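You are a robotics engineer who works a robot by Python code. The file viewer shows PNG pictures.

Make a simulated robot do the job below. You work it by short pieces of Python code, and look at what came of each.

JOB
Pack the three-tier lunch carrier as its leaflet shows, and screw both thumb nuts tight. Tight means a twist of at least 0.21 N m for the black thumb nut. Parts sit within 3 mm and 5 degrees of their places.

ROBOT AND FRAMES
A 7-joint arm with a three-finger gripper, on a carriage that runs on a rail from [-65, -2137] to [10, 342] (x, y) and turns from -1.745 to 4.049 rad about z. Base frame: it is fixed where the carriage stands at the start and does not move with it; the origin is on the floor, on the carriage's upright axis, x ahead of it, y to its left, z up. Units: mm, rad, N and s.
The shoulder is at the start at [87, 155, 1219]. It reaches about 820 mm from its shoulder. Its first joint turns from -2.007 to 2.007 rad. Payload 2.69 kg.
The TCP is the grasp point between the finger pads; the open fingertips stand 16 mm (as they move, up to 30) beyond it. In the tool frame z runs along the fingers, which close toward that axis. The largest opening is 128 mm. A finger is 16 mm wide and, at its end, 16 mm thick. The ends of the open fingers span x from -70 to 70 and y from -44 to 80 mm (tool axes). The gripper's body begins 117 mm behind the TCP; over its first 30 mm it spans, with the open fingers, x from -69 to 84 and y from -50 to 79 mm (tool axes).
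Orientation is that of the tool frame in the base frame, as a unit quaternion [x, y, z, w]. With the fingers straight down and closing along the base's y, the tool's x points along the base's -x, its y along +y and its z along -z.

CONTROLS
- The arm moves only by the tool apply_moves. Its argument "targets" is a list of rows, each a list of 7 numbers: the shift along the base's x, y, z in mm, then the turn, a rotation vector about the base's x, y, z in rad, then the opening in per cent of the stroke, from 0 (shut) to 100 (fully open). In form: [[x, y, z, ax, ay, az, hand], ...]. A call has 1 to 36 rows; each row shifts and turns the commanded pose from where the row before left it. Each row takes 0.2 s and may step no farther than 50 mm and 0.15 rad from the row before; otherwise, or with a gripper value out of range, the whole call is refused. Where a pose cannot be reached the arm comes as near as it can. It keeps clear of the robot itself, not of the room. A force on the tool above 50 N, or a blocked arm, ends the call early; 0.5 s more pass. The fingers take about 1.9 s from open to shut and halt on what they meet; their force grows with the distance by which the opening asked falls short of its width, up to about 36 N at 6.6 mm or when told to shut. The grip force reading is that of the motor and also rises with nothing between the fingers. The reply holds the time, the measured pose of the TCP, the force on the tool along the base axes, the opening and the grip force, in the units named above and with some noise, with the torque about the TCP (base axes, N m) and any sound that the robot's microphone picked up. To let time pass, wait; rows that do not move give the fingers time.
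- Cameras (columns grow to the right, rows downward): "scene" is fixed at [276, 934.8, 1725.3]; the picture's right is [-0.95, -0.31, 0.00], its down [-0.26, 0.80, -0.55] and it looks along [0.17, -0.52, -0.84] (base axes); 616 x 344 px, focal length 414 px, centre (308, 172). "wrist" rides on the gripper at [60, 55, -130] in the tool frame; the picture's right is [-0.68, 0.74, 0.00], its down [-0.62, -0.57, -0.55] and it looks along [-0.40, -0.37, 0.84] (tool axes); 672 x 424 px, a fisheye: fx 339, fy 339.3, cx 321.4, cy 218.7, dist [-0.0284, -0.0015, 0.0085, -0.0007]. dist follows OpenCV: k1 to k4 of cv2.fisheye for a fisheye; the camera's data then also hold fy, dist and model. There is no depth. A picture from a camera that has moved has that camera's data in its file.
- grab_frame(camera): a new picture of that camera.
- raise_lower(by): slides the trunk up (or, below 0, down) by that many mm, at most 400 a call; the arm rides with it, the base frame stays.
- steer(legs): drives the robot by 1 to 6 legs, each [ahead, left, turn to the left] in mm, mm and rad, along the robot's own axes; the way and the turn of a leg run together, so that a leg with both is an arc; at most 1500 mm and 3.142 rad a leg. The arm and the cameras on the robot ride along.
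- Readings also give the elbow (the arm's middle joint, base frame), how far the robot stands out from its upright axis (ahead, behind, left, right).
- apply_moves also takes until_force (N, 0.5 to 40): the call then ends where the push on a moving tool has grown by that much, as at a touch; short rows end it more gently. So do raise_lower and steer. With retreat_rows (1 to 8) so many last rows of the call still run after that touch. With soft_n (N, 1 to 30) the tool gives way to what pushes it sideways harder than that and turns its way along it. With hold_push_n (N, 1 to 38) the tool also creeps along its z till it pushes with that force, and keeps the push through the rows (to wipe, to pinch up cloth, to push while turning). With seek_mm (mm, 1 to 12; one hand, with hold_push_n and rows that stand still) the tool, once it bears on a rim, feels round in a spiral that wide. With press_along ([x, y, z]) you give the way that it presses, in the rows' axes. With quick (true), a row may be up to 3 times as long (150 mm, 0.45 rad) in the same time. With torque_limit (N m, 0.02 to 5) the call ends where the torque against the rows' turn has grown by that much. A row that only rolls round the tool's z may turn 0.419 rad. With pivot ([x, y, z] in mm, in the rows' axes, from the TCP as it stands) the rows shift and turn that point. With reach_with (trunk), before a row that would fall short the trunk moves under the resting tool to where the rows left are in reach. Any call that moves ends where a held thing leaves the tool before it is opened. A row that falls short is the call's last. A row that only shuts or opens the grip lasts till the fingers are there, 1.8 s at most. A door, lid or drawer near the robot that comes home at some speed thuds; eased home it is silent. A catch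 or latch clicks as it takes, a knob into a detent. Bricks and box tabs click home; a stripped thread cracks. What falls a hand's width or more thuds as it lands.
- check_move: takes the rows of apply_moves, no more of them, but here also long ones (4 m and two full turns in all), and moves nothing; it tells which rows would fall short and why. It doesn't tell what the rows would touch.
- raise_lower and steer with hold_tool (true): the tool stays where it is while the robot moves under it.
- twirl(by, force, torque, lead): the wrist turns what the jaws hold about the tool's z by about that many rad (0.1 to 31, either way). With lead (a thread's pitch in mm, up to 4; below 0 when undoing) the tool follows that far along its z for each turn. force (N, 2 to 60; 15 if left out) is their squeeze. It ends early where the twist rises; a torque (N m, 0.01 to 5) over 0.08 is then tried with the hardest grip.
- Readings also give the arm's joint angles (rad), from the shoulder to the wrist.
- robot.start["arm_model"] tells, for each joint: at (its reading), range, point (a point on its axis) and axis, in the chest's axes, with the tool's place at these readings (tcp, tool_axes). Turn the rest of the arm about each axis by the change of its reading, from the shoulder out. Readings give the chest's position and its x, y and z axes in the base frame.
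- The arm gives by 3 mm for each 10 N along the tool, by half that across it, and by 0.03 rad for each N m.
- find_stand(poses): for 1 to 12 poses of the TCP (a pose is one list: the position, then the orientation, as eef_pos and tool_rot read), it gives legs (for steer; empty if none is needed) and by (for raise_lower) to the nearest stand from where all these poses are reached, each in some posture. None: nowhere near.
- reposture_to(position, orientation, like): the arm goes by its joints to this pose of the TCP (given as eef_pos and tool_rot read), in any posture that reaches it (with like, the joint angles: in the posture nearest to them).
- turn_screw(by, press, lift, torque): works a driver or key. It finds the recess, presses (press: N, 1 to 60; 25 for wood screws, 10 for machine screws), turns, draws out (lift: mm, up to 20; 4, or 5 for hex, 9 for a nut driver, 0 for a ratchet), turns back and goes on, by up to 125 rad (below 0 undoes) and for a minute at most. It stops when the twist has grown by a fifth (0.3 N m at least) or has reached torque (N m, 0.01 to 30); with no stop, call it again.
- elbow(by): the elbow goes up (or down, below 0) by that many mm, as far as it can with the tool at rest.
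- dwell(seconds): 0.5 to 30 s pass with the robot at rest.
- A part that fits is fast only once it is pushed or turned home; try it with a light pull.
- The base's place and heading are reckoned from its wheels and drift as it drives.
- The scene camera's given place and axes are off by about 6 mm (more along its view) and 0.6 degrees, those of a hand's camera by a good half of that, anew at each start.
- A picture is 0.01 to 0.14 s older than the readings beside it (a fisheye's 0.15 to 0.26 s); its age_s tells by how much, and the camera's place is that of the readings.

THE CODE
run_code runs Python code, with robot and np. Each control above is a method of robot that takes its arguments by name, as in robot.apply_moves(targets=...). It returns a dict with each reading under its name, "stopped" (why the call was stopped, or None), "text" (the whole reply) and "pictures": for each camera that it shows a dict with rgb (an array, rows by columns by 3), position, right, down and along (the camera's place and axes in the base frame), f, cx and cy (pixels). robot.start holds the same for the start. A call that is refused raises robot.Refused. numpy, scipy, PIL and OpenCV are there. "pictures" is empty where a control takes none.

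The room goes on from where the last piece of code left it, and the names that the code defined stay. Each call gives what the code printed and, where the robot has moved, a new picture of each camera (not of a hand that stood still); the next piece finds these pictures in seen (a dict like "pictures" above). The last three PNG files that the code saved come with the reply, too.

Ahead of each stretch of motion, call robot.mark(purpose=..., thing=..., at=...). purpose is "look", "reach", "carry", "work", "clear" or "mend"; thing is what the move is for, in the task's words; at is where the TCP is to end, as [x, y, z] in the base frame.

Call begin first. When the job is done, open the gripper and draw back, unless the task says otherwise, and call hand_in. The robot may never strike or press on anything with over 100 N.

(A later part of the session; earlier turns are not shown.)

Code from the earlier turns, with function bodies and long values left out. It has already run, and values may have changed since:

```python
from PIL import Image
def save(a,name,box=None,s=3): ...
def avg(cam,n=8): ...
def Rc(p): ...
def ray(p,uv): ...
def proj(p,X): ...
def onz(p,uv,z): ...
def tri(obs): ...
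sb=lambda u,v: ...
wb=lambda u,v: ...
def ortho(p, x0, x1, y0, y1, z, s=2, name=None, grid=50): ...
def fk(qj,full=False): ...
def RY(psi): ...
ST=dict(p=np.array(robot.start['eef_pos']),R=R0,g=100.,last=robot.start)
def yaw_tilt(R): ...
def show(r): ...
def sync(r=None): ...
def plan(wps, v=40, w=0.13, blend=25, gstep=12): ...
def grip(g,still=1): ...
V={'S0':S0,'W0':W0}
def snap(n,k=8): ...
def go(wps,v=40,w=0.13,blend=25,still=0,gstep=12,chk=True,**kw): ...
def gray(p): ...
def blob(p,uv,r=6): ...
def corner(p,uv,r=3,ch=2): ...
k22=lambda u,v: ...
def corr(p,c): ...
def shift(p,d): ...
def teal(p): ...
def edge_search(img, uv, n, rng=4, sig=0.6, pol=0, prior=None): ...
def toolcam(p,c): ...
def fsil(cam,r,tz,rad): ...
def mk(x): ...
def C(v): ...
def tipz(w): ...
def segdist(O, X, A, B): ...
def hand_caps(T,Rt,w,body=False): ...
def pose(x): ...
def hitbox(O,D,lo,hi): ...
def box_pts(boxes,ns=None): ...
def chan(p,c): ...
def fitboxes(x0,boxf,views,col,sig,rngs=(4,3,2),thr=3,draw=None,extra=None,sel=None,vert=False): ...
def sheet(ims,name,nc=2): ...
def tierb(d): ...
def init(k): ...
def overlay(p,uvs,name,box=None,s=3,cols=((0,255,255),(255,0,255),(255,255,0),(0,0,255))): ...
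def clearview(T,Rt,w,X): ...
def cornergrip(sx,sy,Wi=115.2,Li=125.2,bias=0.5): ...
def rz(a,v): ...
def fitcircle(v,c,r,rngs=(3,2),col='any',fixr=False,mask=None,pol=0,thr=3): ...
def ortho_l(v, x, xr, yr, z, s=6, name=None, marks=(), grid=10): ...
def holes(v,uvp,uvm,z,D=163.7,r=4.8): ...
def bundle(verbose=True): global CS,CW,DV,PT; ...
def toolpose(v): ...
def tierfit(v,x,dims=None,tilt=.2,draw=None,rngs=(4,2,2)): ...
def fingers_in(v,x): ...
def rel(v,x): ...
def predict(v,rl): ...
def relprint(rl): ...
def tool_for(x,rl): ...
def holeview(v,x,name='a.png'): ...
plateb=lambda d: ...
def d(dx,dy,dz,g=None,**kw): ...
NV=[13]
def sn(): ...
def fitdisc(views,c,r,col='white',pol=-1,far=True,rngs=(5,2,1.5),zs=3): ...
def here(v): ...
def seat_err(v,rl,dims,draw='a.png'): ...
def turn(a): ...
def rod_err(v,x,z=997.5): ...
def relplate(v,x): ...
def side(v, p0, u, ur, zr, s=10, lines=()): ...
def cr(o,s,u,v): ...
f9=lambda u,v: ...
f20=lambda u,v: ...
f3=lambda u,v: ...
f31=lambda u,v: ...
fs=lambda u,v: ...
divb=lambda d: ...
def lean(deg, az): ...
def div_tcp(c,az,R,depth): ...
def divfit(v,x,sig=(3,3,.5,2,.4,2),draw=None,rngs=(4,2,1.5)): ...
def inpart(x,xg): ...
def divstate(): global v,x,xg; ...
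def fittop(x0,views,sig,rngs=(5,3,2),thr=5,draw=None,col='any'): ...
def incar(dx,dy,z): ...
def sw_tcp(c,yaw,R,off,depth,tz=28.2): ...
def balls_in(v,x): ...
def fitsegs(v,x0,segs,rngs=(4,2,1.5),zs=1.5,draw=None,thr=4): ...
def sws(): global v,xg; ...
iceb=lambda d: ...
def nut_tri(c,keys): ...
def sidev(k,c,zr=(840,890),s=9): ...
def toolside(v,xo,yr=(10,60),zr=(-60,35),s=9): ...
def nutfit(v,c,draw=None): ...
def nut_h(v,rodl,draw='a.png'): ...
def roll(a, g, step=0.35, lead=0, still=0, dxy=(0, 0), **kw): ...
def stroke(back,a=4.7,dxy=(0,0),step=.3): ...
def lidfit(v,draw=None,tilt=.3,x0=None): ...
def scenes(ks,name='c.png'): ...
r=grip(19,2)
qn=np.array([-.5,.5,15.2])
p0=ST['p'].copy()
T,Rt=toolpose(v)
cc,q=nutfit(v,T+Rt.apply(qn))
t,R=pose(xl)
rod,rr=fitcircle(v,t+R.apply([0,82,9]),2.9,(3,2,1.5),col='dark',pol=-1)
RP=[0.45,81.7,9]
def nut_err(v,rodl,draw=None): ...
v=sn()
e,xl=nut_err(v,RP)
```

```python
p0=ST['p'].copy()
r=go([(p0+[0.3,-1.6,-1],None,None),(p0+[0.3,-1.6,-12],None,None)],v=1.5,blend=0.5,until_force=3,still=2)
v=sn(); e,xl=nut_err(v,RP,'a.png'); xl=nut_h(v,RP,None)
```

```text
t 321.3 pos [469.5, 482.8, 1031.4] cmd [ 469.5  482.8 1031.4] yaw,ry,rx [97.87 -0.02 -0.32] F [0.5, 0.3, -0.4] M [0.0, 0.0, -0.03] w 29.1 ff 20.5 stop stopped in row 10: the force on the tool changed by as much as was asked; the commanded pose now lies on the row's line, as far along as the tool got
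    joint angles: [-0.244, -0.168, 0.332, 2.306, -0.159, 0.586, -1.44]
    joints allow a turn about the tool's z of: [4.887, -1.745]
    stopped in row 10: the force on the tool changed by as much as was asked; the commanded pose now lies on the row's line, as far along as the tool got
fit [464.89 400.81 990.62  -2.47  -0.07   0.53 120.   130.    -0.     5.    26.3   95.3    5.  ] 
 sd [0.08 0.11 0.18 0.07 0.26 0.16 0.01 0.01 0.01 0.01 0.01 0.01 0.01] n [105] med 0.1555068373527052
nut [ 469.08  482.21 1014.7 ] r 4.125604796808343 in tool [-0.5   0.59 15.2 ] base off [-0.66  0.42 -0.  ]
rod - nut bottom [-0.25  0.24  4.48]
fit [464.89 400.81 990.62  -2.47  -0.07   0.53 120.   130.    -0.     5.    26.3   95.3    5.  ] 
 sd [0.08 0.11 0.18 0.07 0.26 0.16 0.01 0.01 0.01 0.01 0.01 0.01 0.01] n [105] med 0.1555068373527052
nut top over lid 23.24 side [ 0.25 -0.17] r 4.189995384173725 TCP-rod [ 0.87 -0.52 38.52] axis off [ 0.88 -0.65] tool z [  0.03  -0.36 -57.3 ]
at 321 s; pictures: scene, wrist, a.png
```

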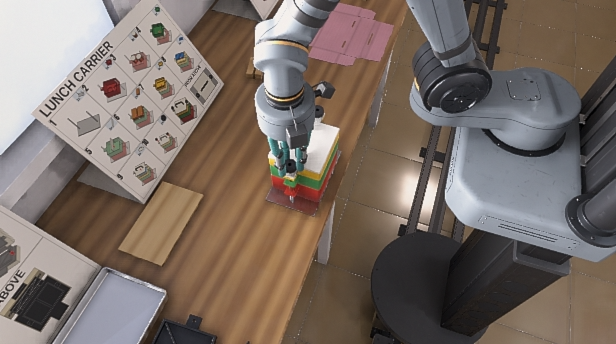

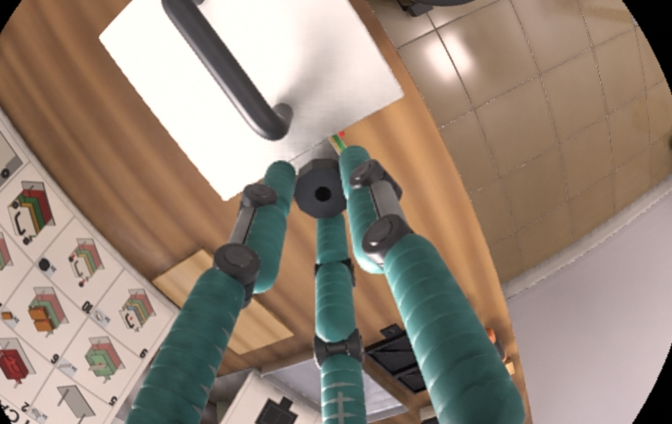

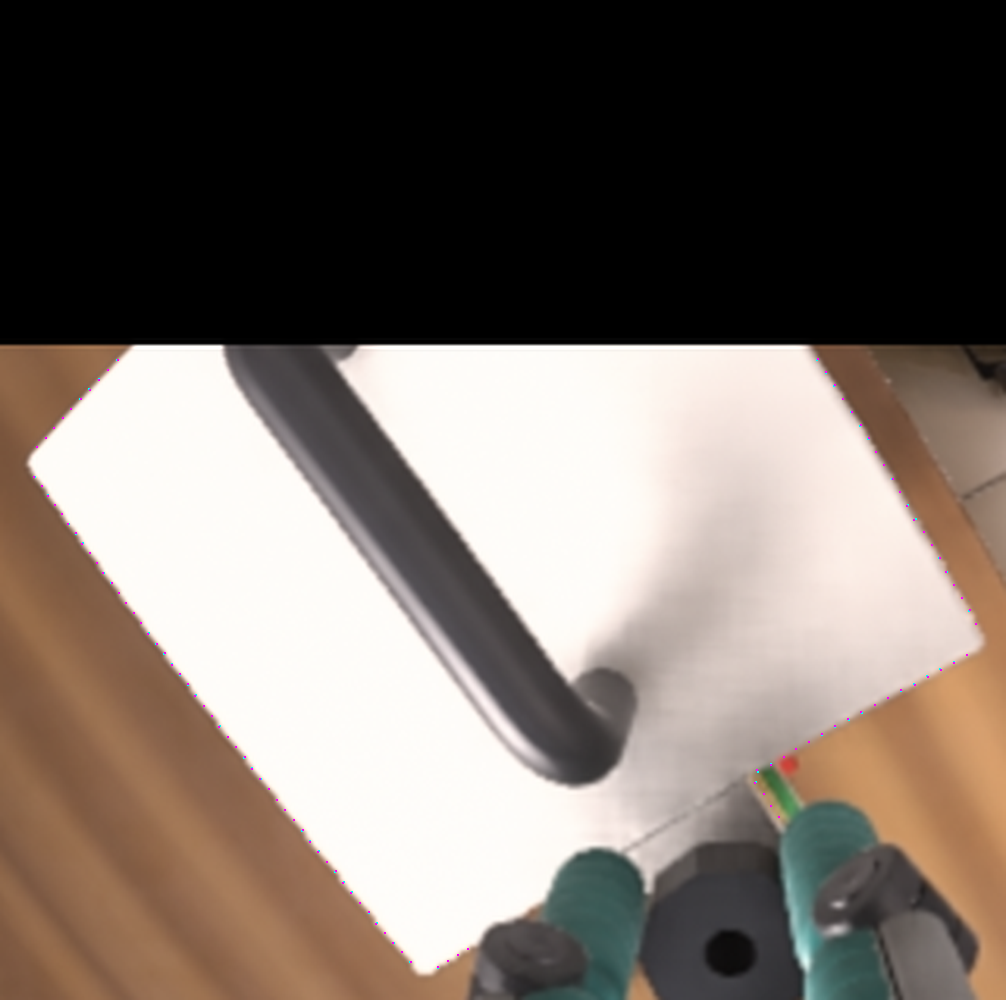

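```python
robot.mark(purpose='work',thing='second thumb nut',at=[469,483,1026])
r=roll(4.1,19,step=.3,lead=2.5,dxy=(-0.66,0.42),still=2,torque_limit=0.12)
v=sn(); xl=nut_h(v,RP,None); T,Rt=toolpose(v); cc,q=nutfit(v,T+Rt.apply([0,0,15.2]))
assert not r['stopped']
r=grip(27.5,2)
v=sn(); xl=nut_h(v,RP,None); T,Rt=toolpose(v); cc,q=nutfit(v,T+Rt.apply([0,0,15.2]),'a.png')
```

```text
t 324.8 pos [469.5, 483.8, 1029.3] cmd [ 469.5  483.8 1029.3] yaw,ry,rx [-137.44   -0.24    0.34] F [-0.6, 4.9, 2.8] M [0.1, 0.08, 0.04] w 29.1 ff 20.6 stop None
    mean force: [-0.18, 5.6, 2.89]
    joint angles: [-0.824, 0.73, 0.389, 2.203, -0.15, 0.634, 2.314]
    joints allow a turn about the tool's z of: [0.698, -5.76]
fit [464.97 400.1  990.41  -2.77  -0.24   0.38 120.   130.    -0.     5.    26.3   95.3    5.  ] 
 sd [0.06 0.07 0.18 0.05 0.09 0.14 0.01 0.01 0.01 0.01 0.01 0.01 0.01] n [135] med 0.10940084837720998
nut top over lid 22.17 side [ 0.  -0.3] r 4.208564131590678 TCP-rod [ 0.19  0.33 37.87] axis off [0.3  0.47] tool z [  0.33   0.4  -57.3 ]
nut [ 469.63  481.39 1013.64] r 4.161712601089393 in tool [-0.5   0.54 15.19] base off [-0.   -0.74 -0.01]
t 326.6 pos [469.5, 483.9, 1029.4] cmd [ 469.5  483.8 1029.3] yaw,ry,rx [-137.8    -0.24    0.34] F [-0.1, -0.3, -0.7] M [0.01, 0.01, -0.01] w 35.3 ff 0.1 stop None
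    mean force: [0.16, -0.01, 0.02]
    joint angles: [-0.826, 0.73, 0.389, 2.199, -0.154, 0.635, 2.328]
    joints allow a turn about the tool's z of: [0.698, -5.76]
fit [466.31 401.02 991.15  -2.65  -0.28   0.45 120.   130.    -0.     5.    26.3   95.3    5.  ] 
 sd [0.06 0.07 0.19 0.05 0.09 0.15 0.01 0.01 0.01 0.01 0.01 0.01 0.01] n [133] med 0.12070746088194838
nut top over lid 22.12 side [-0.   -0.29] r 4.210046229768768 TCP-rod [ 0.22  0.42 37.84] axis off [0.33 0.55] tool z [  0.33   0.37 -57.3 ]
nut [ 470.82  482.32 1014.44] r 4.164104588245346 in tool [-0.56  0.58 15.19] base off [-0.02 -0.81 -0.01]
at 327 s; pictures: scene, wrist, a.png
```

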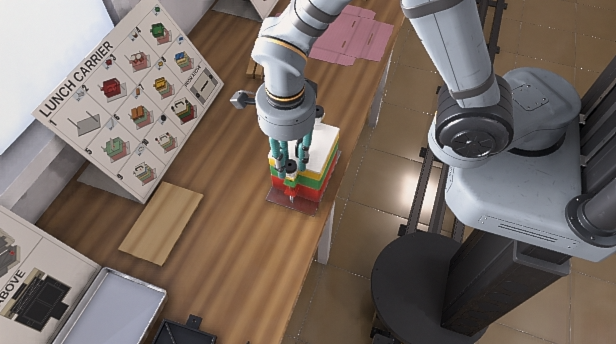

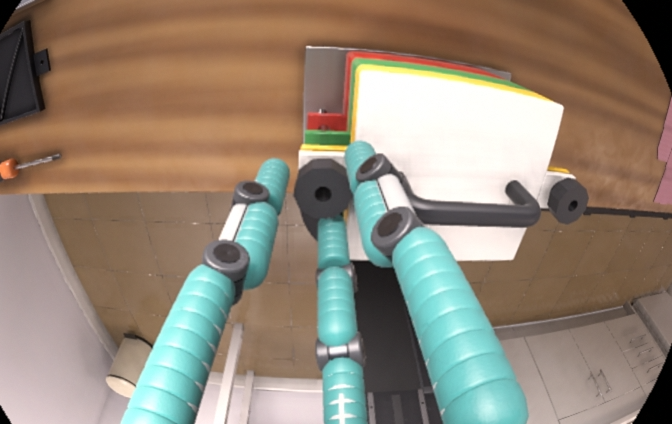

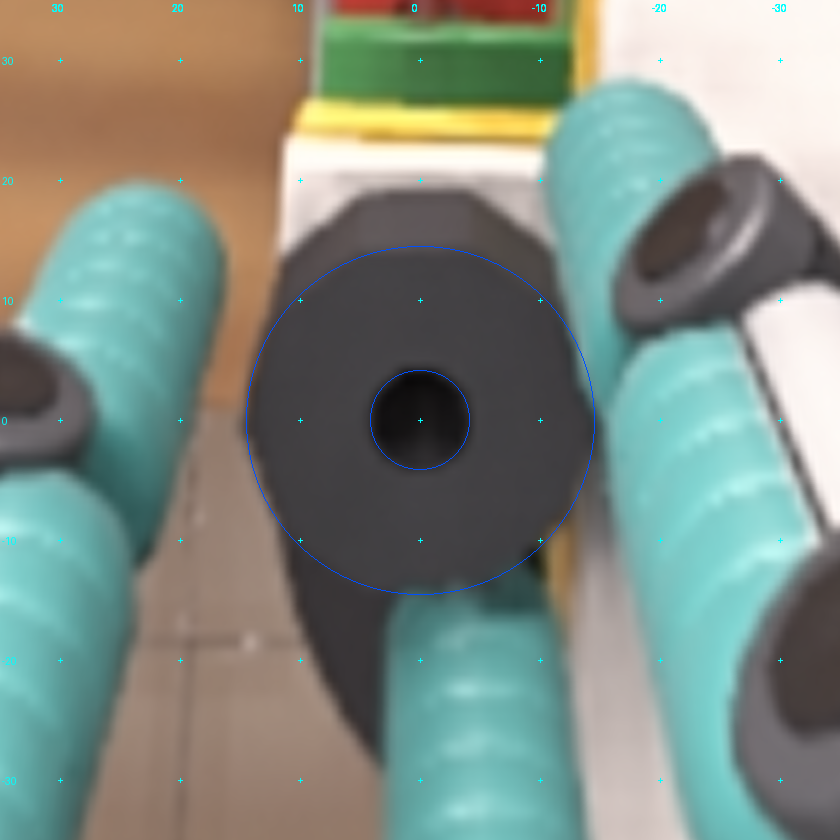

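```python
r=roll(-4.5,27.5,torque_limit=0.12); assert not r['stopped']
r=grip(19.8,1)
r=roll(4.5,19.8,step=.3,lead=1.25,still=2,torque_limit=0.12)
for i in range(2):
    if r['stopped']: break
    r=stroke(4.5,4.5)
v=sn(); xl=nut_h(v,RP,'a.png'); T,Rt=toolpose(v); cc,q=nutfit(v,T+Rt.apply([0,0,15.2]))
```

```text
t 329.8 pos [471.7, 481.6, 1030.1] cmd [ 471.7  481.6 1030.1] yaw,ry,rx [120.82   0.    -0.  ] F [1.2, -0.2, -0.6] M [-0.05, 0.0, 0.02] w 35.3 ff 0.1 stop None
    joint angles: [-0.14, -0.328, 0.344, 2.29, -0.154, 0.588, -1.792]
    joints allow a turn about the tool's z of: [5.236, -1.222]
t 330.7 pos [470.9, 482.1, 1028.8] cmd [ 471.7  481.6 1030.1] yaw,ry,rx [120.51   0.06  -0.1 ] F [-2.0, 0.1, 0.6] M [-0.01, -0.05, -0.07] w 29.3 ff 16.5 stop None
    mean force: [-1.41, 0.01, -0.27]
    joint angles: [-0.14, -0.326, 0.346, 2.29, -0.154, 0.59, -1.789]
    joints allow a turn about the tool's z of: [5.236, -1.222]
t 334.4 pos [470.0, 483.3, 1028.9] cmd [ 470.   483.3 1028.9] yaw,ry,rx [-137.33    0.     -0.  ] F [-2.6, 5.1, 2.4] M [0.25, 0.09, 0.04] w 29.3 ff 16.5 stop None
    mean force: [-1.91, 4.58, 2.62]
    joint angles: [-0.824, 0.728, 0.396, 2.196, -0.155, 0.637, 2.32]
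    joints allow a turn about the tool's z of: [0.698, -5.76]
t 336.1 pos [470.1, 483.3, 1028.9] cmd [ 470.   483.3 1028.9] yaw,ry,rx [-137.8    -0.17    0.19] F [-0.1, 0.6, 0.8] M [0.01, -0.03, -0.03] w 35.2 ff 0.1 stop None
    mean force: [-0.44, 0.04, -0.1]
    joint angles: [-0.827, 0.73, 0.396, 2.197, -0.155, 0.635, 2.33]
    joints allow a turn about the tool's z of: [0.698, -5.76]
t 339.3 pos [471.1, 482.0, 1027.2] cmd [ 471.1  482.  1027.2] yaw,ry,rx [120.92   0.01  -0.26] F [-0.8, -0.3, 0.0] M [0.01, 0.01, 0.0] w 35.2 ff 0.1 stop None
    joint angles: [-0.141, -0.323, 0.351, 2.288, -0.152, 0.583, -1.796]
    joints allow a turn about the tool's z of: [5.236, -1.222]
t 340.2 pos [470.6, 482.0, 1027.0] cmd [ 471.1  482.  1027.2] yaw,ry,rx [120.51  -0.04  -0.16] F [-0.5, 0.3, -1.1] M [0.0, -0.03, 0.0] w 30.0 ff 20.0 stop None
    mean force: [-0.29, -0.15, 0.17]
    joint angles: [-0.141, -0.321, 0.351, 2.29, -0.154, 0.583, -1.791]
    joints allow a turn about the tool's z of: [5.236, -1.222]
t 343.9 pos [471.1, 481.8, 1027.3] cmd [ 471.1  481.8 1027.3] yaw,ry,rx [-137.33    0.08    0.21] F [-2.3, 2.7, -0.4] M [0.02, 0.0, 0.02] w 29.1 ff 17.1 stop None
    mean force: [-3.33, 2.08, -0.14]
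    joint angles: [-0.78, 0.667, 0.393, 2.215, -0.152, 0.621, 2.342]
    joints allow a turn about the tool's z of: [0.698, -5.76]
t 345.1 pos [471.6, 481.7, 1027.4] cmd [ 471.1  481.8 1027.3] yaw,ry,rx [-137.44    0.08    0.21] F [-0.1, 0.3, -1.1] M [0.0, 0.01, 0.04] w 35.1 ff 0.0 stop None
    mean force: [-0.32, 0.04, 0.07]
    joint angles: [-0.782, 0.667, 0.393, 2.215, -0.152, 0.621, 2.347]
    joints allow a turn about the tool's z of: [0.698, -5.76]
t 348.5 pos [471.3, 482.1, 1027.7] cmd [ 471.3  482.1 1027.7] yaw,ry,rx [120.41  -0.3   -0.17] F [0.1, 0.4, -0.4] M [-0.03, -0.03, 0.0] w 35.1 ff 0.0 stop None
    joint angles: [-0.105, -0.379, 0.356, 2.286, -0.155, 0.576, -1.759]
    joints allow a turn about the tool's z of: [5.236, -1.222]
t 349.4 pos [471.9, 481.5, 1027.3] cmd [ 471.3  482.1 1027.7] yaw,ry,rx [120.51  -0.2   -0.11] F [-0.6, 2.0, -0.2] M [0.01, 0.0, 0.04] w 30.3 ff 20.2 stop None
    mean force: [-0.42, 1.43, -0.17]
    joint angles: [-0.105, -0.38, 0.356, 2.286, -0.154, 0.576, -1.765]
    joints allow a turn about the tool's z of: [5.236, -1.222]
t 353.1 pos [469.9, 481.8, 1026.3] cmd [ 469.9  481.8 1026.3] yaw,ry,rx [-137.44   -0.07    0.15] F [-3.8, 2.0, -0.1] M [0.04, -0.04, 0.02] w 29.4 ff 17.4 stop None
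    mean force: [-3.13, 2.08, 0.58]
    joint angles: [-0.749, 0.62, 0.387, 2.232, -0.148, 0.606, 2.367]
    joints allow a turn about the tool's z of: [0.698, -5.76]
fit [464.92 400.77 991.28  -2.87  -0.12   0.32 120.   130.    -0.77   5.    26.3   95.3    5.  ] 
 sd [0.07 0.07 0.27 0.05 0.09 0.14 0.01 0.01 0.26 0.01 0.01 0.01 0.01] n [133] med 0.11255777505309711
nut top over lid 19.07 side [-0.   -0.29] r 4.0513673727471495 TCP-rod [-0.06  0.19 33.02] axis off [-0.07  0.26] tool z [ -0.04   0.22 -57.3 ]
nut [ 468.77  482.05 1009.56] r 4.140134655886976 in tool [-0.82 -0.03 15.2 ] base off [-0.62 -0.53 -0.  ]
at 353 s; pictures: scene, wrist, a.png
```

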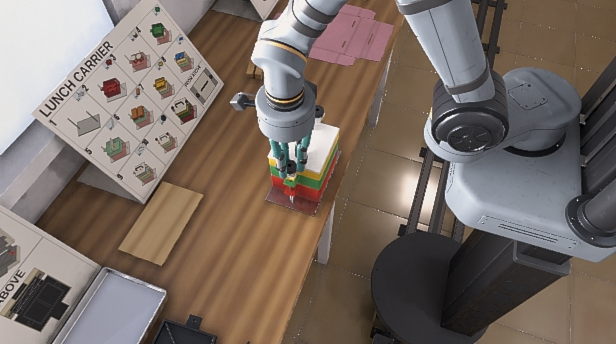

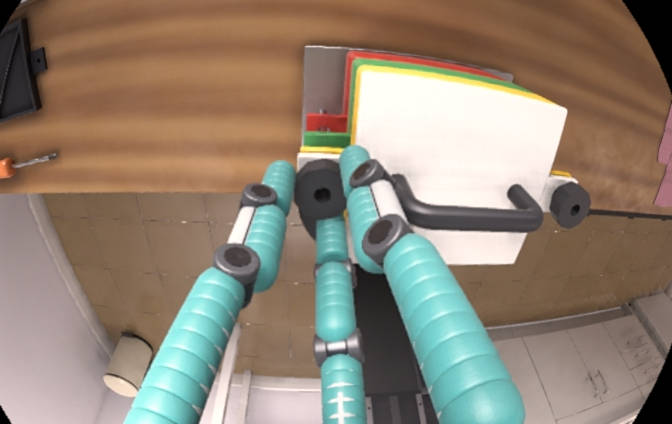

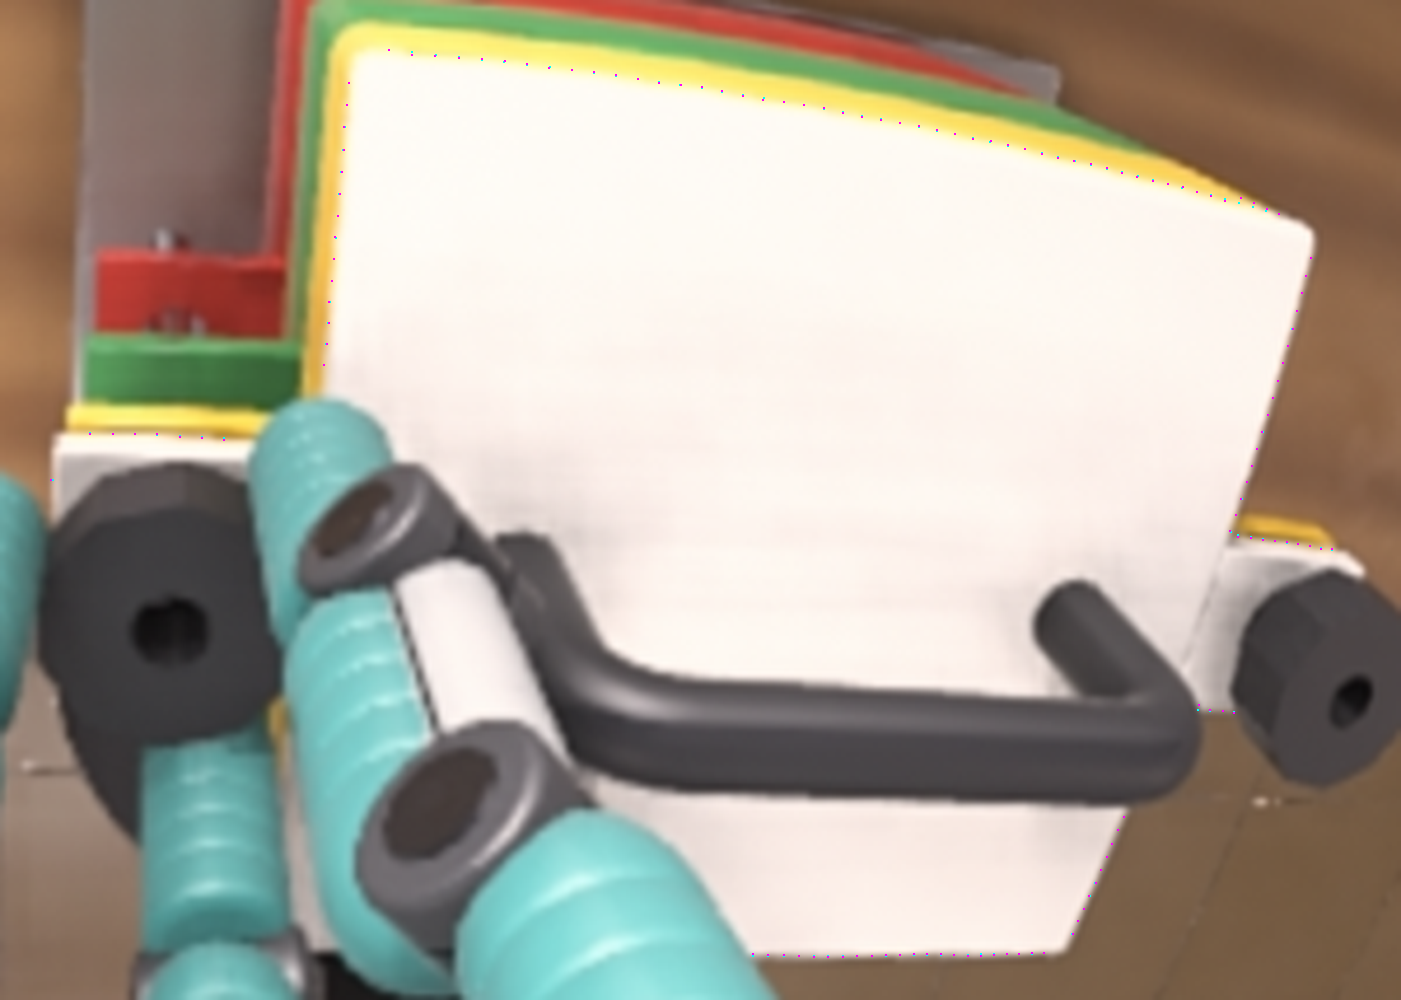

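```python
r=stroke(4.5,4.5,step=.2,dxy=(-0.2,0.2))
v=sn(); xl=nut_h(v,RP,None); T,Rt=toolpose(v); cc,q=nutfit(v,T+Rt.apply([0,0,15.2]))
```

```text
t 353.9 pos [471.2, 482.4, 1026.4] cmd [ 469.9  481.8 1026.3] yaw,ry,rx [-137.55   -0.07    0.15] F [0.0, -0.5, -0.4] M [0.02, -0.02, 0.03] w 35.3 ff 0.0 stop None
    mean force: [-0.96, 0.44, -0.47]
    joint angles: [-0.747, 0.618, 0.389, 2.229, -0.15, 0.607, 2.368]
    joints allow a turn about the tool's z of: [0.698, -5.76]
t 357.2 pos [471.1, 481.4, 1025.1] cmd [ 471.1  481.4 1025.1] yaw,ry,rx [120.82   0.01  -0.26] F [-0.7, 0.2, 0.3] M [0.03, 0.01, 0.01] w 35.3 ff 0.0 stop None
    joint angles: [-0.075, -0.426, 0.37, 2.272, -0.154, 0.581, -1.754]
    joints allow a turn about the tool's z of: [5.236, -1.222]
t 358.1 pos [470.6, 482.4, 1024.4] cmd [ 471.1  481.4 1025.1] yaw,ry,rx [120.25   0.11  -0.2 ] F [-2.7, 2.3, -0.1] M [-0.04, -0.01, 0.03] w 29.2 ff 16.7 stop None
    mean force: [-1.21, 1.31, 0.11]
    joint angles: [-0.075, -0.424, 0.372, 2.272, -0.15, 0.581, -1.751]
    joints allow a turn about the tool's z of: [5.236, -1.222]
t 363.4 pos [470.5, 483.2, 1023.9] cmd [ 470.5  483.2 1023.9] yaw,ry,rx [-137.69   -0.07    0.15] F [-2.5, 4.2, -0.3] M [0.02, -0.08, -0.02] w 29.2 ff 16.2 stop None
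    mean force: [-1.84, 4.18, 0.0]
    joint angles: [-0.766, 0.646, 0.391, 2.232, -0.147, 0.597, 2.363]
    joints allow a turn about the tool's z of: [0.698, -5.76]
fit [465.02 401.01 991.64  -2.92  -0.14   0.28 120.   130.    -0.8    5.    26.3   95.3    5.  ] 
 sd [0.07 0.07 0.29 0.05 0.09 0.14 0.01 0.01 0.26 0.01 0.01 0.01 0.01] n [130] med 0.09939594286644898
nut top over lid 18.32 side [-0.   -0.32] r 4.039020214474229 TCP-rod [-0.13  0.2  31.25] axis off [-0.05  0.3 ] tool z [  0.22   0.27 -57.3 ]
nut [ 468.38  482.27 1008.09] r 4.178186360036866 in tool [-1.28 -0.37 15.19] base off [-1.19 -0.59 -0.01]
at 363 s; pictures: scene, wrist
```

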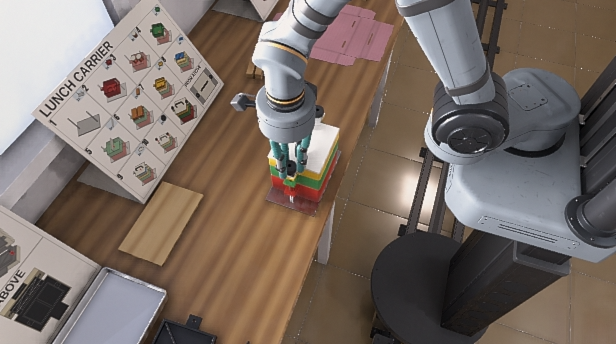

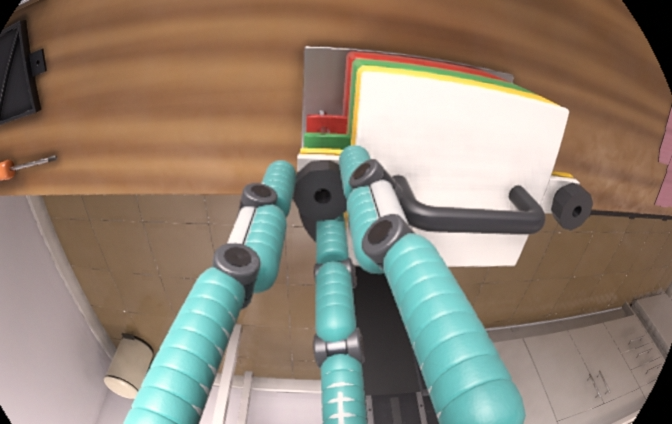

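```python
r=grip(27.5,1)
r=roll(-4.5,27.5,lead=2.1,dxy=(-0.2,0.3),torque_limit=0.12); assert not r['stopped']
r=grip(19.8,1)
r=roll(4.5,19.8,step=.15,lead=0.8,still=2,torque_limit=0.12)
v=sn(); xl=nut_h(v,RP,'a.png'); T,Rt=toolpose(v); cc,q=nutfit(v,T+Rt.apply([0,0,15.2]))
```

```text
t 364.6 pos [470.6, 482.0, 1024.3] cmd [ 470.5  483.2 1023.9] yaw,ry,rx [-137.55   -0.17    0.19] F [0.6, -0.4, 0.1] M [0.0, 0.03, 0.02] w 35.2 ff 0.0 stop None
    mean force: [-0.62, 0.89, -0.13]
    joint angles: [-0.766, 0.646, 0.391, 2.232, -0.147, 0.595, 2.361]
    joints allow a turn about the tool's z of: [0.698, -5.76]
t 367.8 pos [471.9, 481.4, 1028.3] cmd [ 471.9  481.4 1028.3] yaw,ry,rx [120.67  -0.14  -0.21] F [0.0, -0.5, 0.5] M [-0.04, -0.05, -0.02] w 35.2 ff 0.0 stop None
    joint angles: [-0.087, -0.405, 0.358, 2.276, -0.157, 0.59, -1.761]
    joints allow a turn about the tool's z of: [5.236, -1.222]
t 368.9 pos [471.1, 481.5, 1028.0] cmd [ 471.9  481.4 1028.3] yaw,ry,rx [120.25   0.1    0.06] F [-2.5, 1.6, 0.3] M [0.03, 0.04, 0.05] w 29.5 ff 16.5 stop None
    mean force: [-1.8, 1.36, 0.05]
    joint angles: [-0.087, -0.405, 0.358, 2.276, -0.152, 0.59, -1.761]
    joints allow a turn about the tool's z of: [5.236, -1.222]
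t 373.8 pos [470.2, 482.9, 1026.7] cmd [ 470.2  482.9 1026.7] yaw,ry,rx [-49.18   0.1    0.05] F [-1.5, 2.3, -0.2] M [0.04, 0.0, -0.02] w 29.5 ff 16.5 stop stopped in row 21: the torque grew by the amount asked; the commanded pose is now the measured one
    joint angles: [-0.501, 0.244, 0.346, 2.304, -0.14, 0.571, 0.96]
    joints allow a turn about the tool's z of: [2.269, -4.189]
    stopped in row 21: the torque grew by the amount asked; the commanded pose is now the measured one
fit [465.58 401.5  991.02  -3.01   0.12   0.07 120.   130.    -0.     5.    26.3   95.3    5.  ] 
 sd [0.11 0.23 0.34 0.09 0.22 0.16 0.01 0.01 0.01 0.01 0.01 0.01 0.01] n [38] med 0.060731145522540234
nut top over lid 19.85 side [-0.01  0.  ] r 3.9141004096876837 TCP-rod [-0.84 -0.16 35.29] axis off [-0.89 -0.09] tool z [ -0.15   0.2  -57.3 ]
nut [ 470.31  483.2  1011.22] r 3.9382516421905667 in tool [-0.39  0.82 15.2 ] base off [ 0.87  0.24 -0.  ]
at 374 s; pictures: scene, wrist, a.png
```

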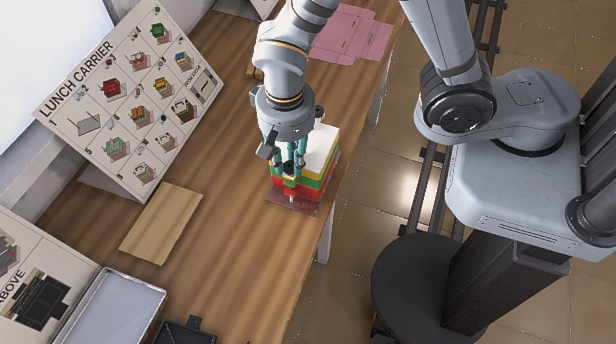

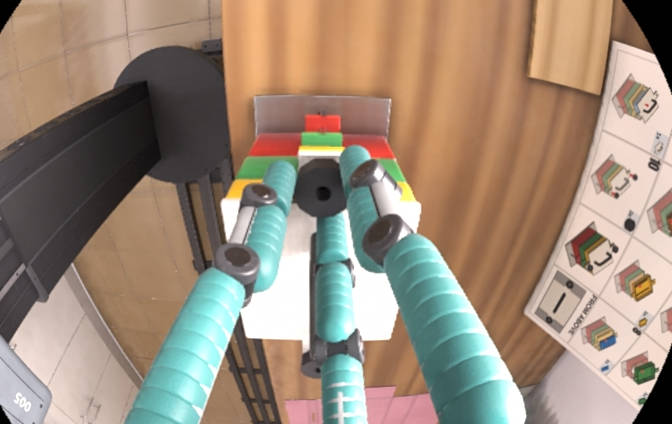

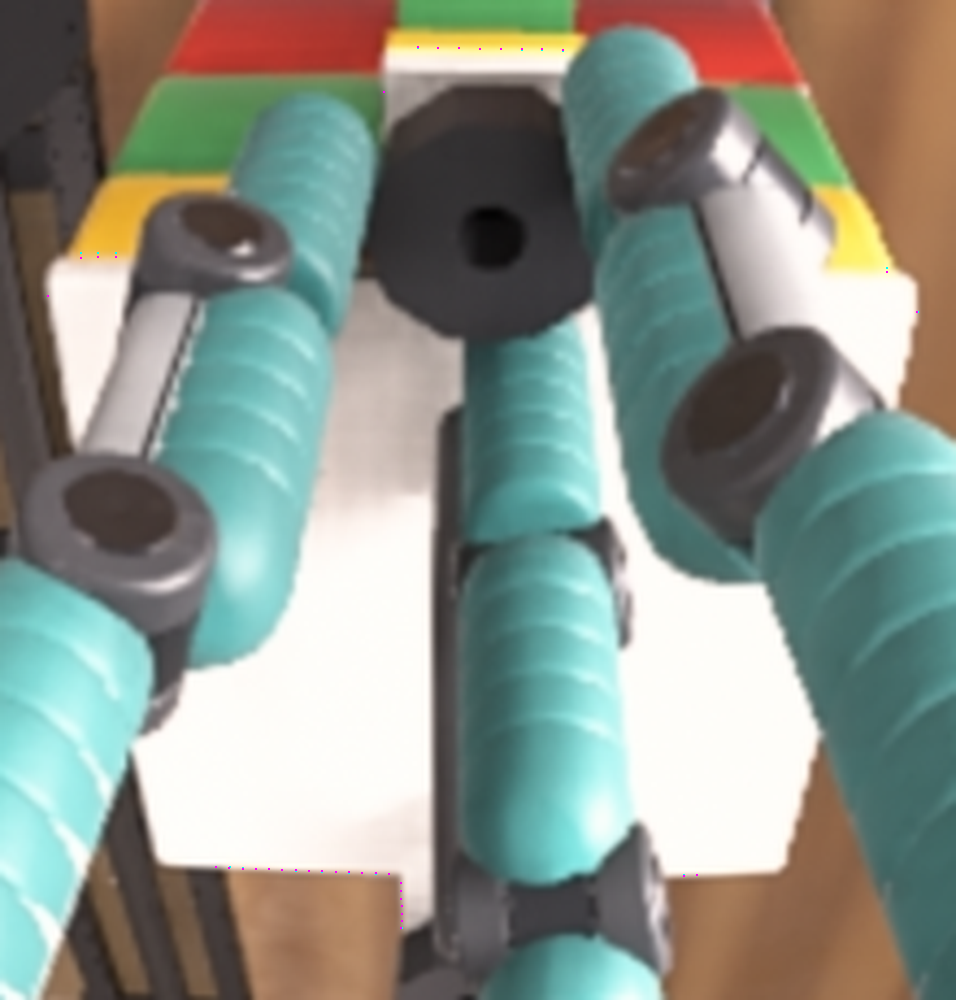

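```python
r=grip(18,1)
def twist(n=8):
    M=[];F=[]
    for i in range(n):
        g=robot.grab_frame(camera='scene')
        if 'moment' in g: M.append(g['moment']);F.append(g['contact_force'])
    if not M: return None
    print('  twist',np.mean(M,0).round(3),'sd',np.std(M,0).round(3),'F',np.mean(F,0)); return np.mean(M,0)[2]
print(twist())
r=roll(0.12,18,step=.04,still=2,torque_limit=0.3); print(twist())
```

```text
t 374.3 pos [470.2, 482.9, 1026.7] cmd [ 470.2  482.9 1026.7] yaw,ry,rx [-49.18   0.1    0.05] F [0.6, 1.3, 0.2] M [-0.01, 0.0, -0.03] w 29.5 ff 27.5 stop None
    mean force: [-0.65, 1.09, -0.39]
    joint angles: [-0.503, 0.246, 0.346, 2.304, -0.141, 0.571, 0.962]
    joints allow a turn about the tool's z of: [2.269, -4.189]
None
t 376.4 pos [470.3, 482.9, 1026.7] cmd [ 470.3  482.9 1026.7] yaw,ry,rx [-55.79   0.05   0.15] F [0.3, 0.7, -0.3] M [-0.04, -0.01, 0.06] w 29.5 ff 28.0 stop None
    mean force: [-0.34, -0.29, 0.21]
    joint angles: [-0.52, 0.272, 0.347, 2.3, -0.141, 0.574, 1.066]
    joints allow a turn about the tool's z of: [2.094, -4.363]
None
at 376 s; pictures: scene, wrist
```

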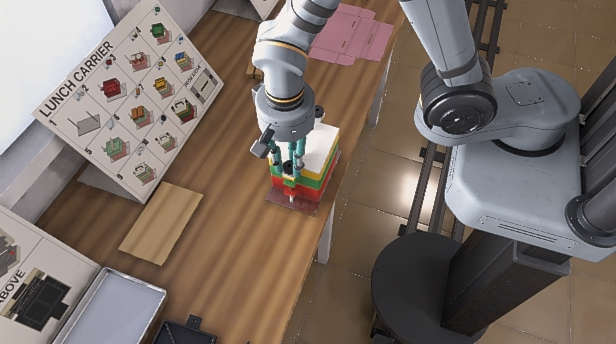

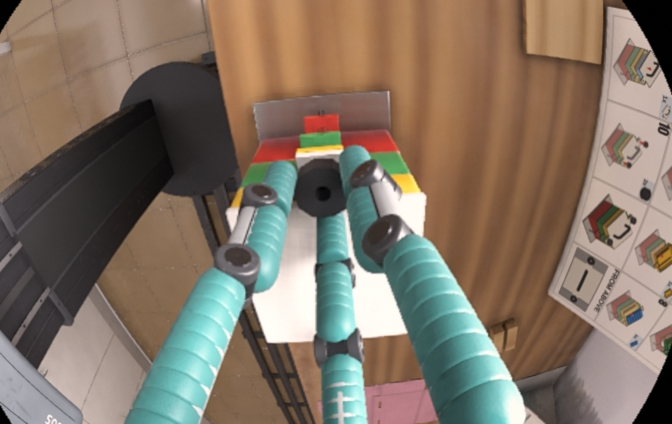

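```python
v0=sn()
r=roll(1.0,18,step=.032,lead=1.25,torque_limit=0.33)
v=sn(); xl=lidfit(v,'a.png',2)
scenes([NV[0]-1,NV[0]])
sheet([Image.fromarray(np.clip(np.asarray(V[k]['rgb'],float)*1.8,0,255).astype(np.uint8)).crop((280,145,362,230)).resize((738,765),Image.BICUBIC) for k in (v0,v)],'b.png')
```

```text
t 381.3 pos [470.4, 482.8, 1026.6] cmd [ 470.4  482.8 1026.6] yaw,ry,rx [-72.02   0.03   0.16] F [0.3, 0.7, -0.2] M [0.15, -0.03, -0.17] w 29.5 ff 27.9 stop stopped in row 11: the torque grew by the amount asked; the commanded pose is now the measured one
    joint angles: [-0.562, 0.34, 0.351, 2.293, -0.138, 0.574, 1.321]
    joints allow a turn about the tool's z of: [1.92, -4.712]
    stopped in row 11: the torque grew by the amount asked; the commanded pose is now the measured one
fit [465.7  399.71 989.9   -2.97  -0.5    0.08 120.   130.    -0.     5.    26.3   95.3    5.  ] 
 sd [0.09 0.22 0.26 0.14 0.33 0.26 0.01 0.01 0.01 0.01 0.01 0.01 0.01] n [68] med 0.12235817611292728
at 381 s; pictures: scene, wrist, a.png, c.png, b.png
```

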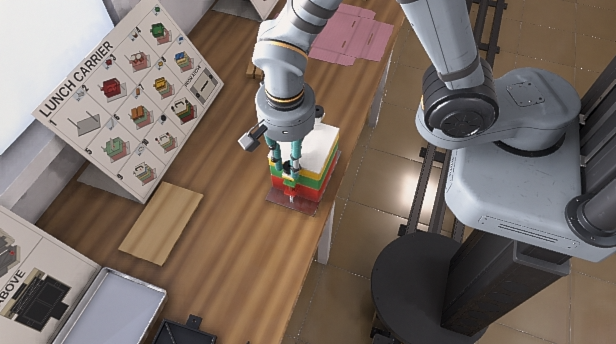

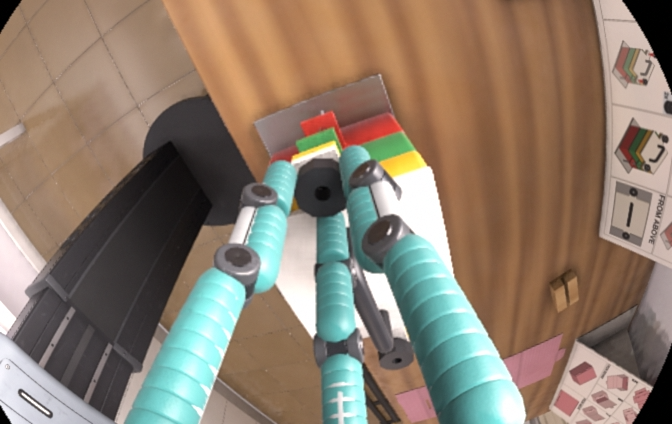

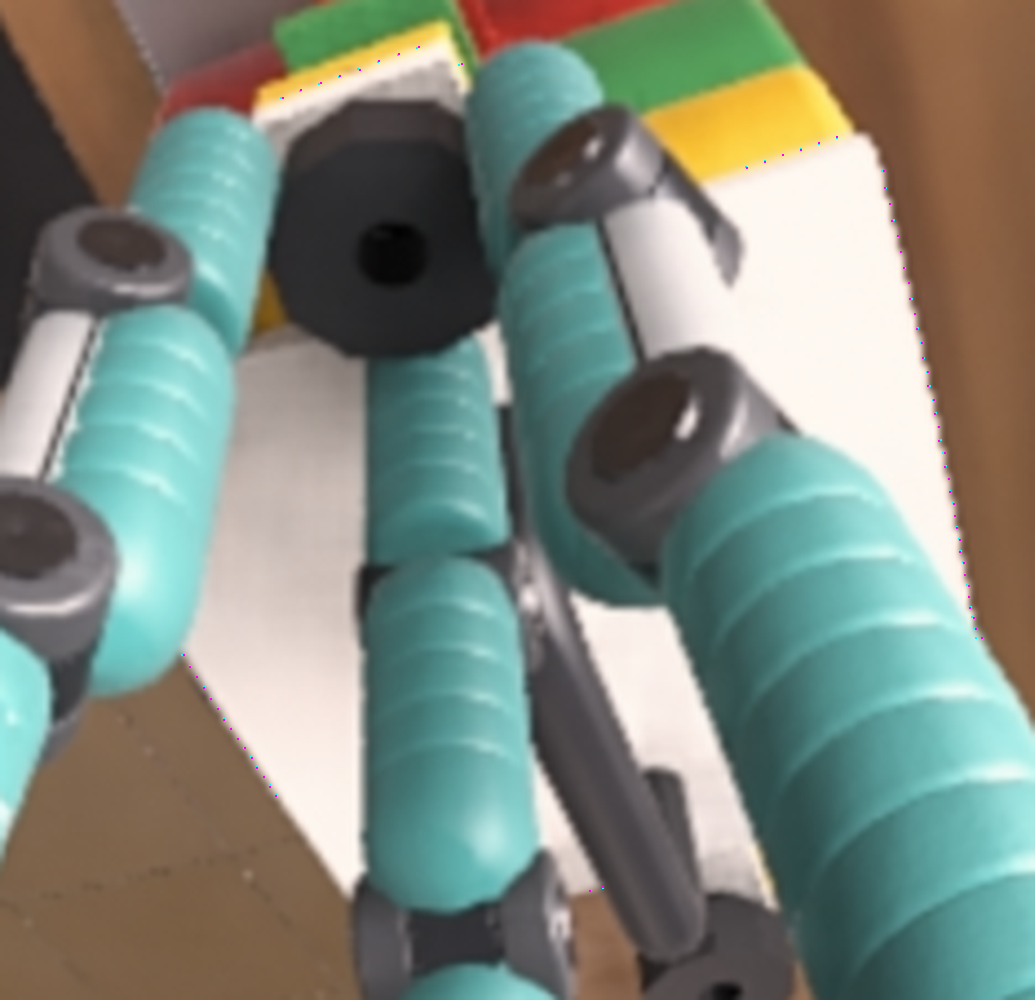

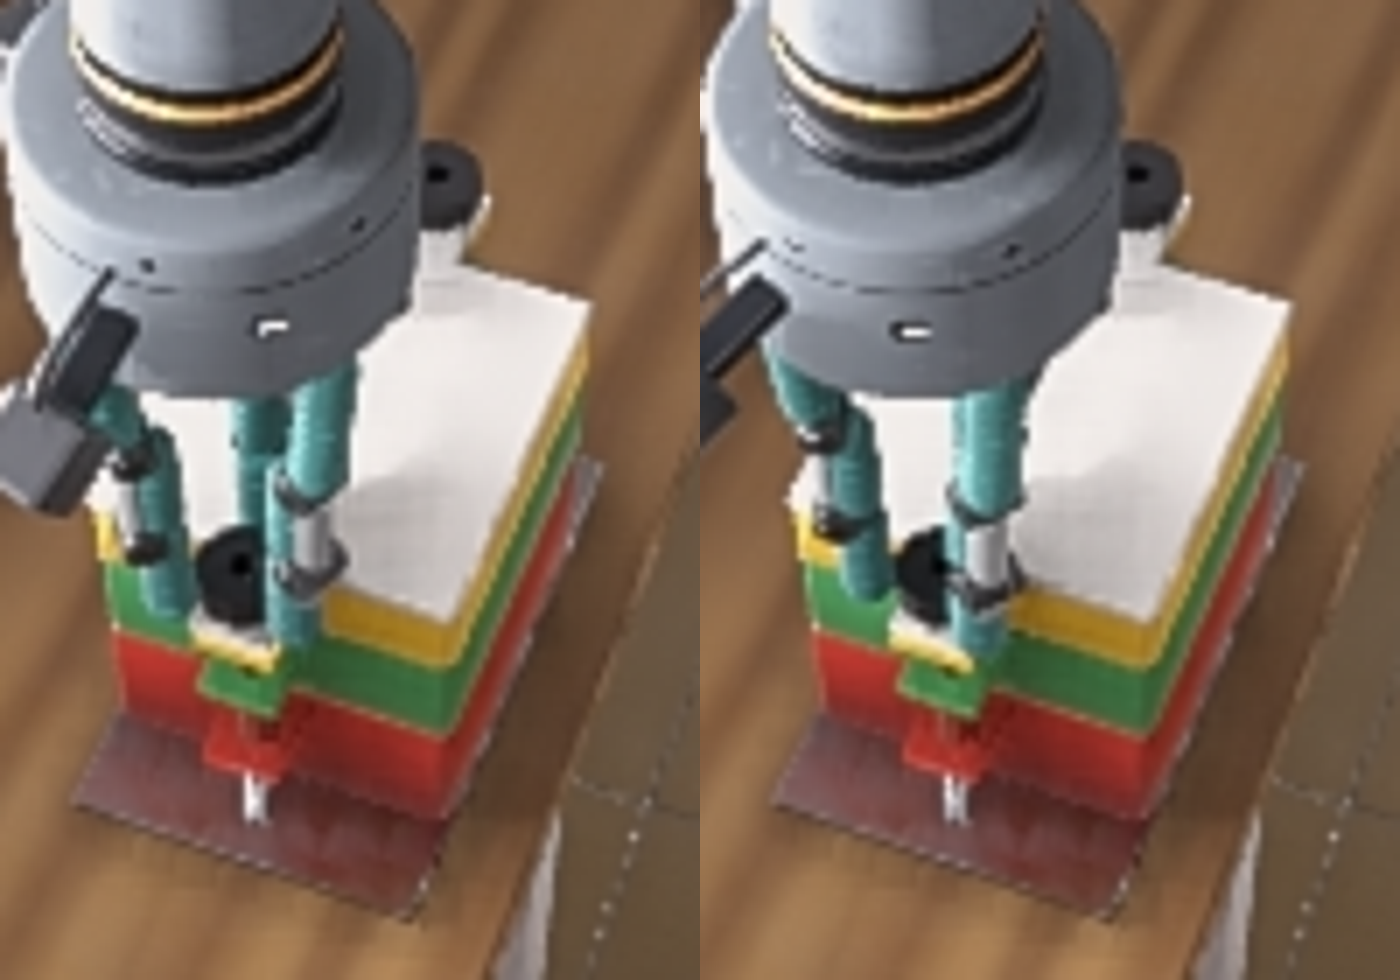

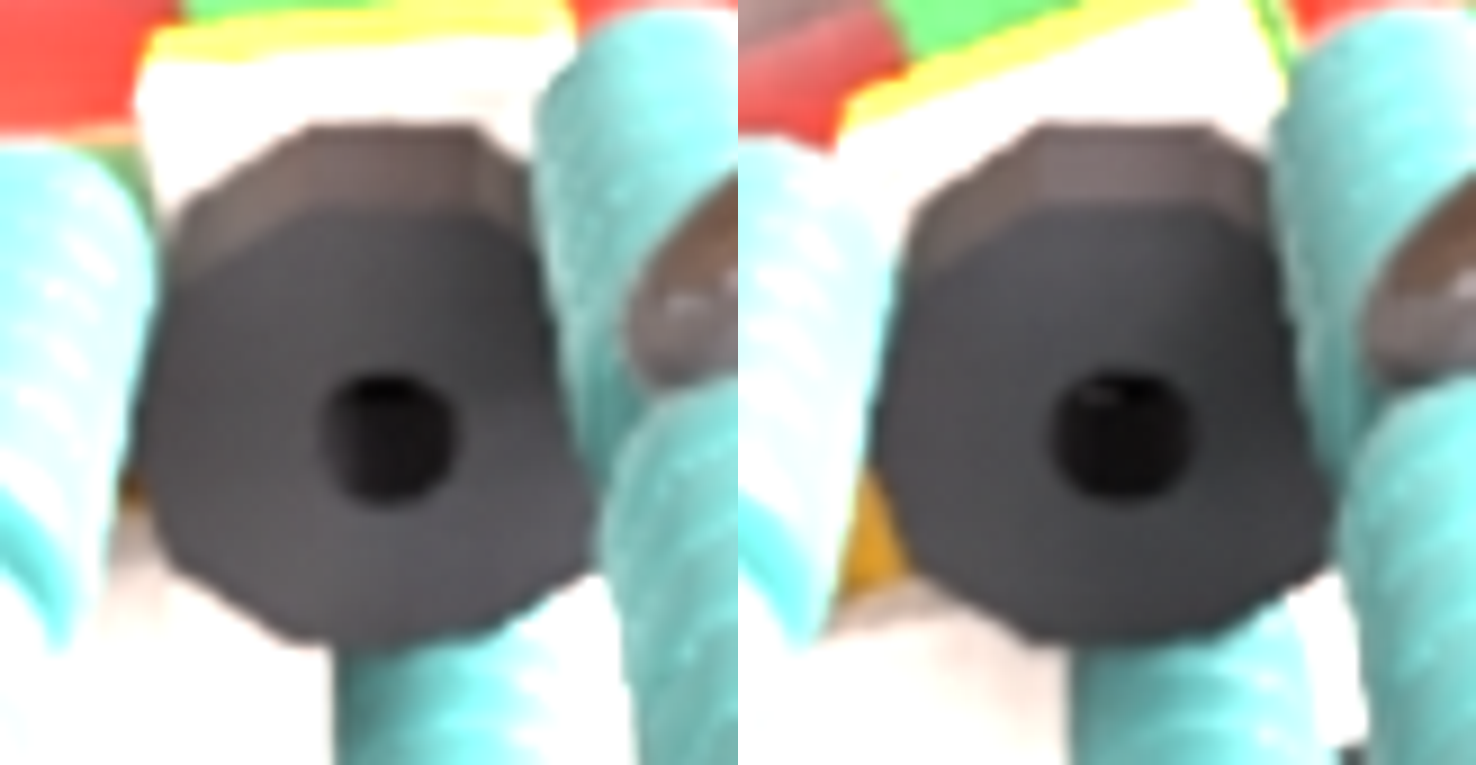

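```python
def twist(n=4):
    M=[robot.dwell(seconds=0.5)['moment'][2] for i in range(n)];print('  twist',M,np.mean(M));return np.mean(M)
r=roll(0.045,18,step=.015,still=1); m=twist(3)
```

```text
t 382.4 pos [470.4, 482.7, 1026.6] cmd [ 470.4  482.7 1026.6] yaw,ry,rx [-73.01  -0.04   0.25] F [-1.1, 1.2, -0.3] M [0.0, -0.06, 0.38] w 29.5 ff 27.2 stop None
    joint angles: [-0.564, 0.344, 0.351, 2.293, -0.138, 0.574, 1.339]
    joints allow a turn about the tool's z of: [1.745, -4.712]
  twist [0.28, 0.16, 0.09] 0.17666666666666667
at 384 s; pictures: scene, wrist
```

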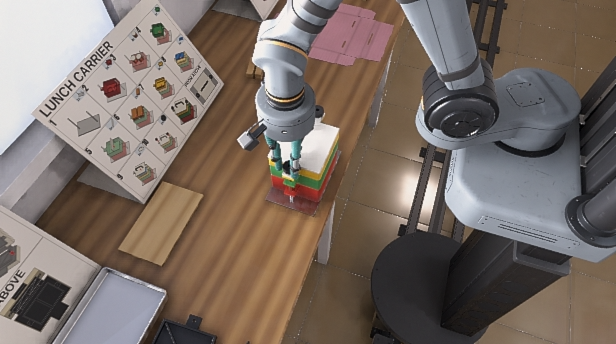

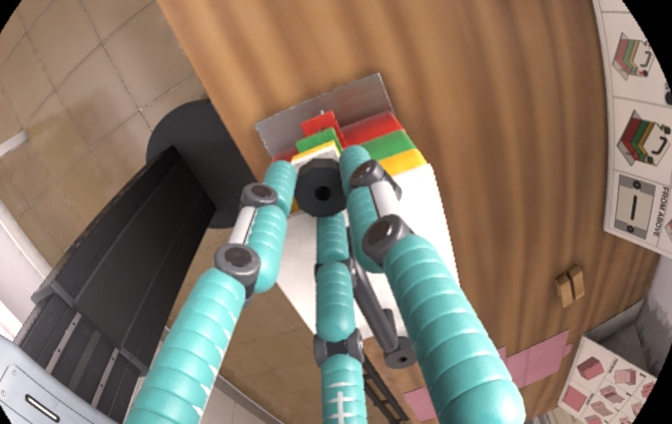

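```python
P2=ST['p'].copy(); vt2=sn()
robot.mark(purpose='clear',thing='second thumb nut',at=[470,482,1076])
r=grip(28.5,1)
robot.mark(purpose='reach',thing='first thumb nut',at=[462,318.5,1026])
p0=ST['p'].copy(); Rn=RY(-45)
go([(p0+[0,0,36],None,28.5),(p0+[0,-6,50],None,30),([462.3,324,1076],Rn,30),([462,318.3,1064],Rn,30),([462,318.3,1047],Rn,30)],v=28,blend=10,still=2)
v=sn(); xl=lidfit(v,'b.png',2); t,R=pose(xl); cc,q=nutfit(v,t+R.apply([0.3,-83,19.7]),'a.png')
```

```text
t 384.7 pos [471.7, 482.1, 1027.3] cmd [ 470.4  482.7 1026.6] yaw,ry,rx [-74.15  -0.05   0.25] F [0.3, -0.2, 0.3] M [0.02, 0.0, 0.0] w 36.0 ff 0.1 stop None
    mean force: [0.13, 0.74, -0.13]
    joint angles: [-0.564, 0.349, 0.351, 2.293, -0.134, 0.574, 1.351]
    joints allow a turn about the tool's z of: [1.745, -4.712]
t 387.4 pos [461.5, 318.2, 1048.8] cmd [ 462.   318.3 1047. ] yaw,ry,rx [-46.16   0.3   -0.12] F [0.3, 0.0, -0.1] M [-0.01, -0.05, 0.0] w 38.8 ff 0.1 stop None
    mean force: [0.16, 0.02, -0.24]
    joint angles: [-0.136, 0.302, 0.204, 2.41, -0.162, 0.616, 0.483]
    joints allow a turn about the tool's z of: [2.793, -3.84]
fit [467.02 399.7  989.95  -2.93   0.     0.03 120.   130.    -0.     5.    26.3   95.3    5.  ] 
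 sd [0.14 0.1  0.14 0.08 0.32 0.26 0.01 0.01 0.01 0.01 0.01 0.01 0.01] n [96] med 0.08912200487420566
nut [ 463.15  317.09 1009.61] r 4.117146414990367 in tool [-1.27  0.9  36.1 ] base off [ 1.53 -0.29 -0.01]
at 387 s; pictures: scene, wrist, b.png, a.png
```

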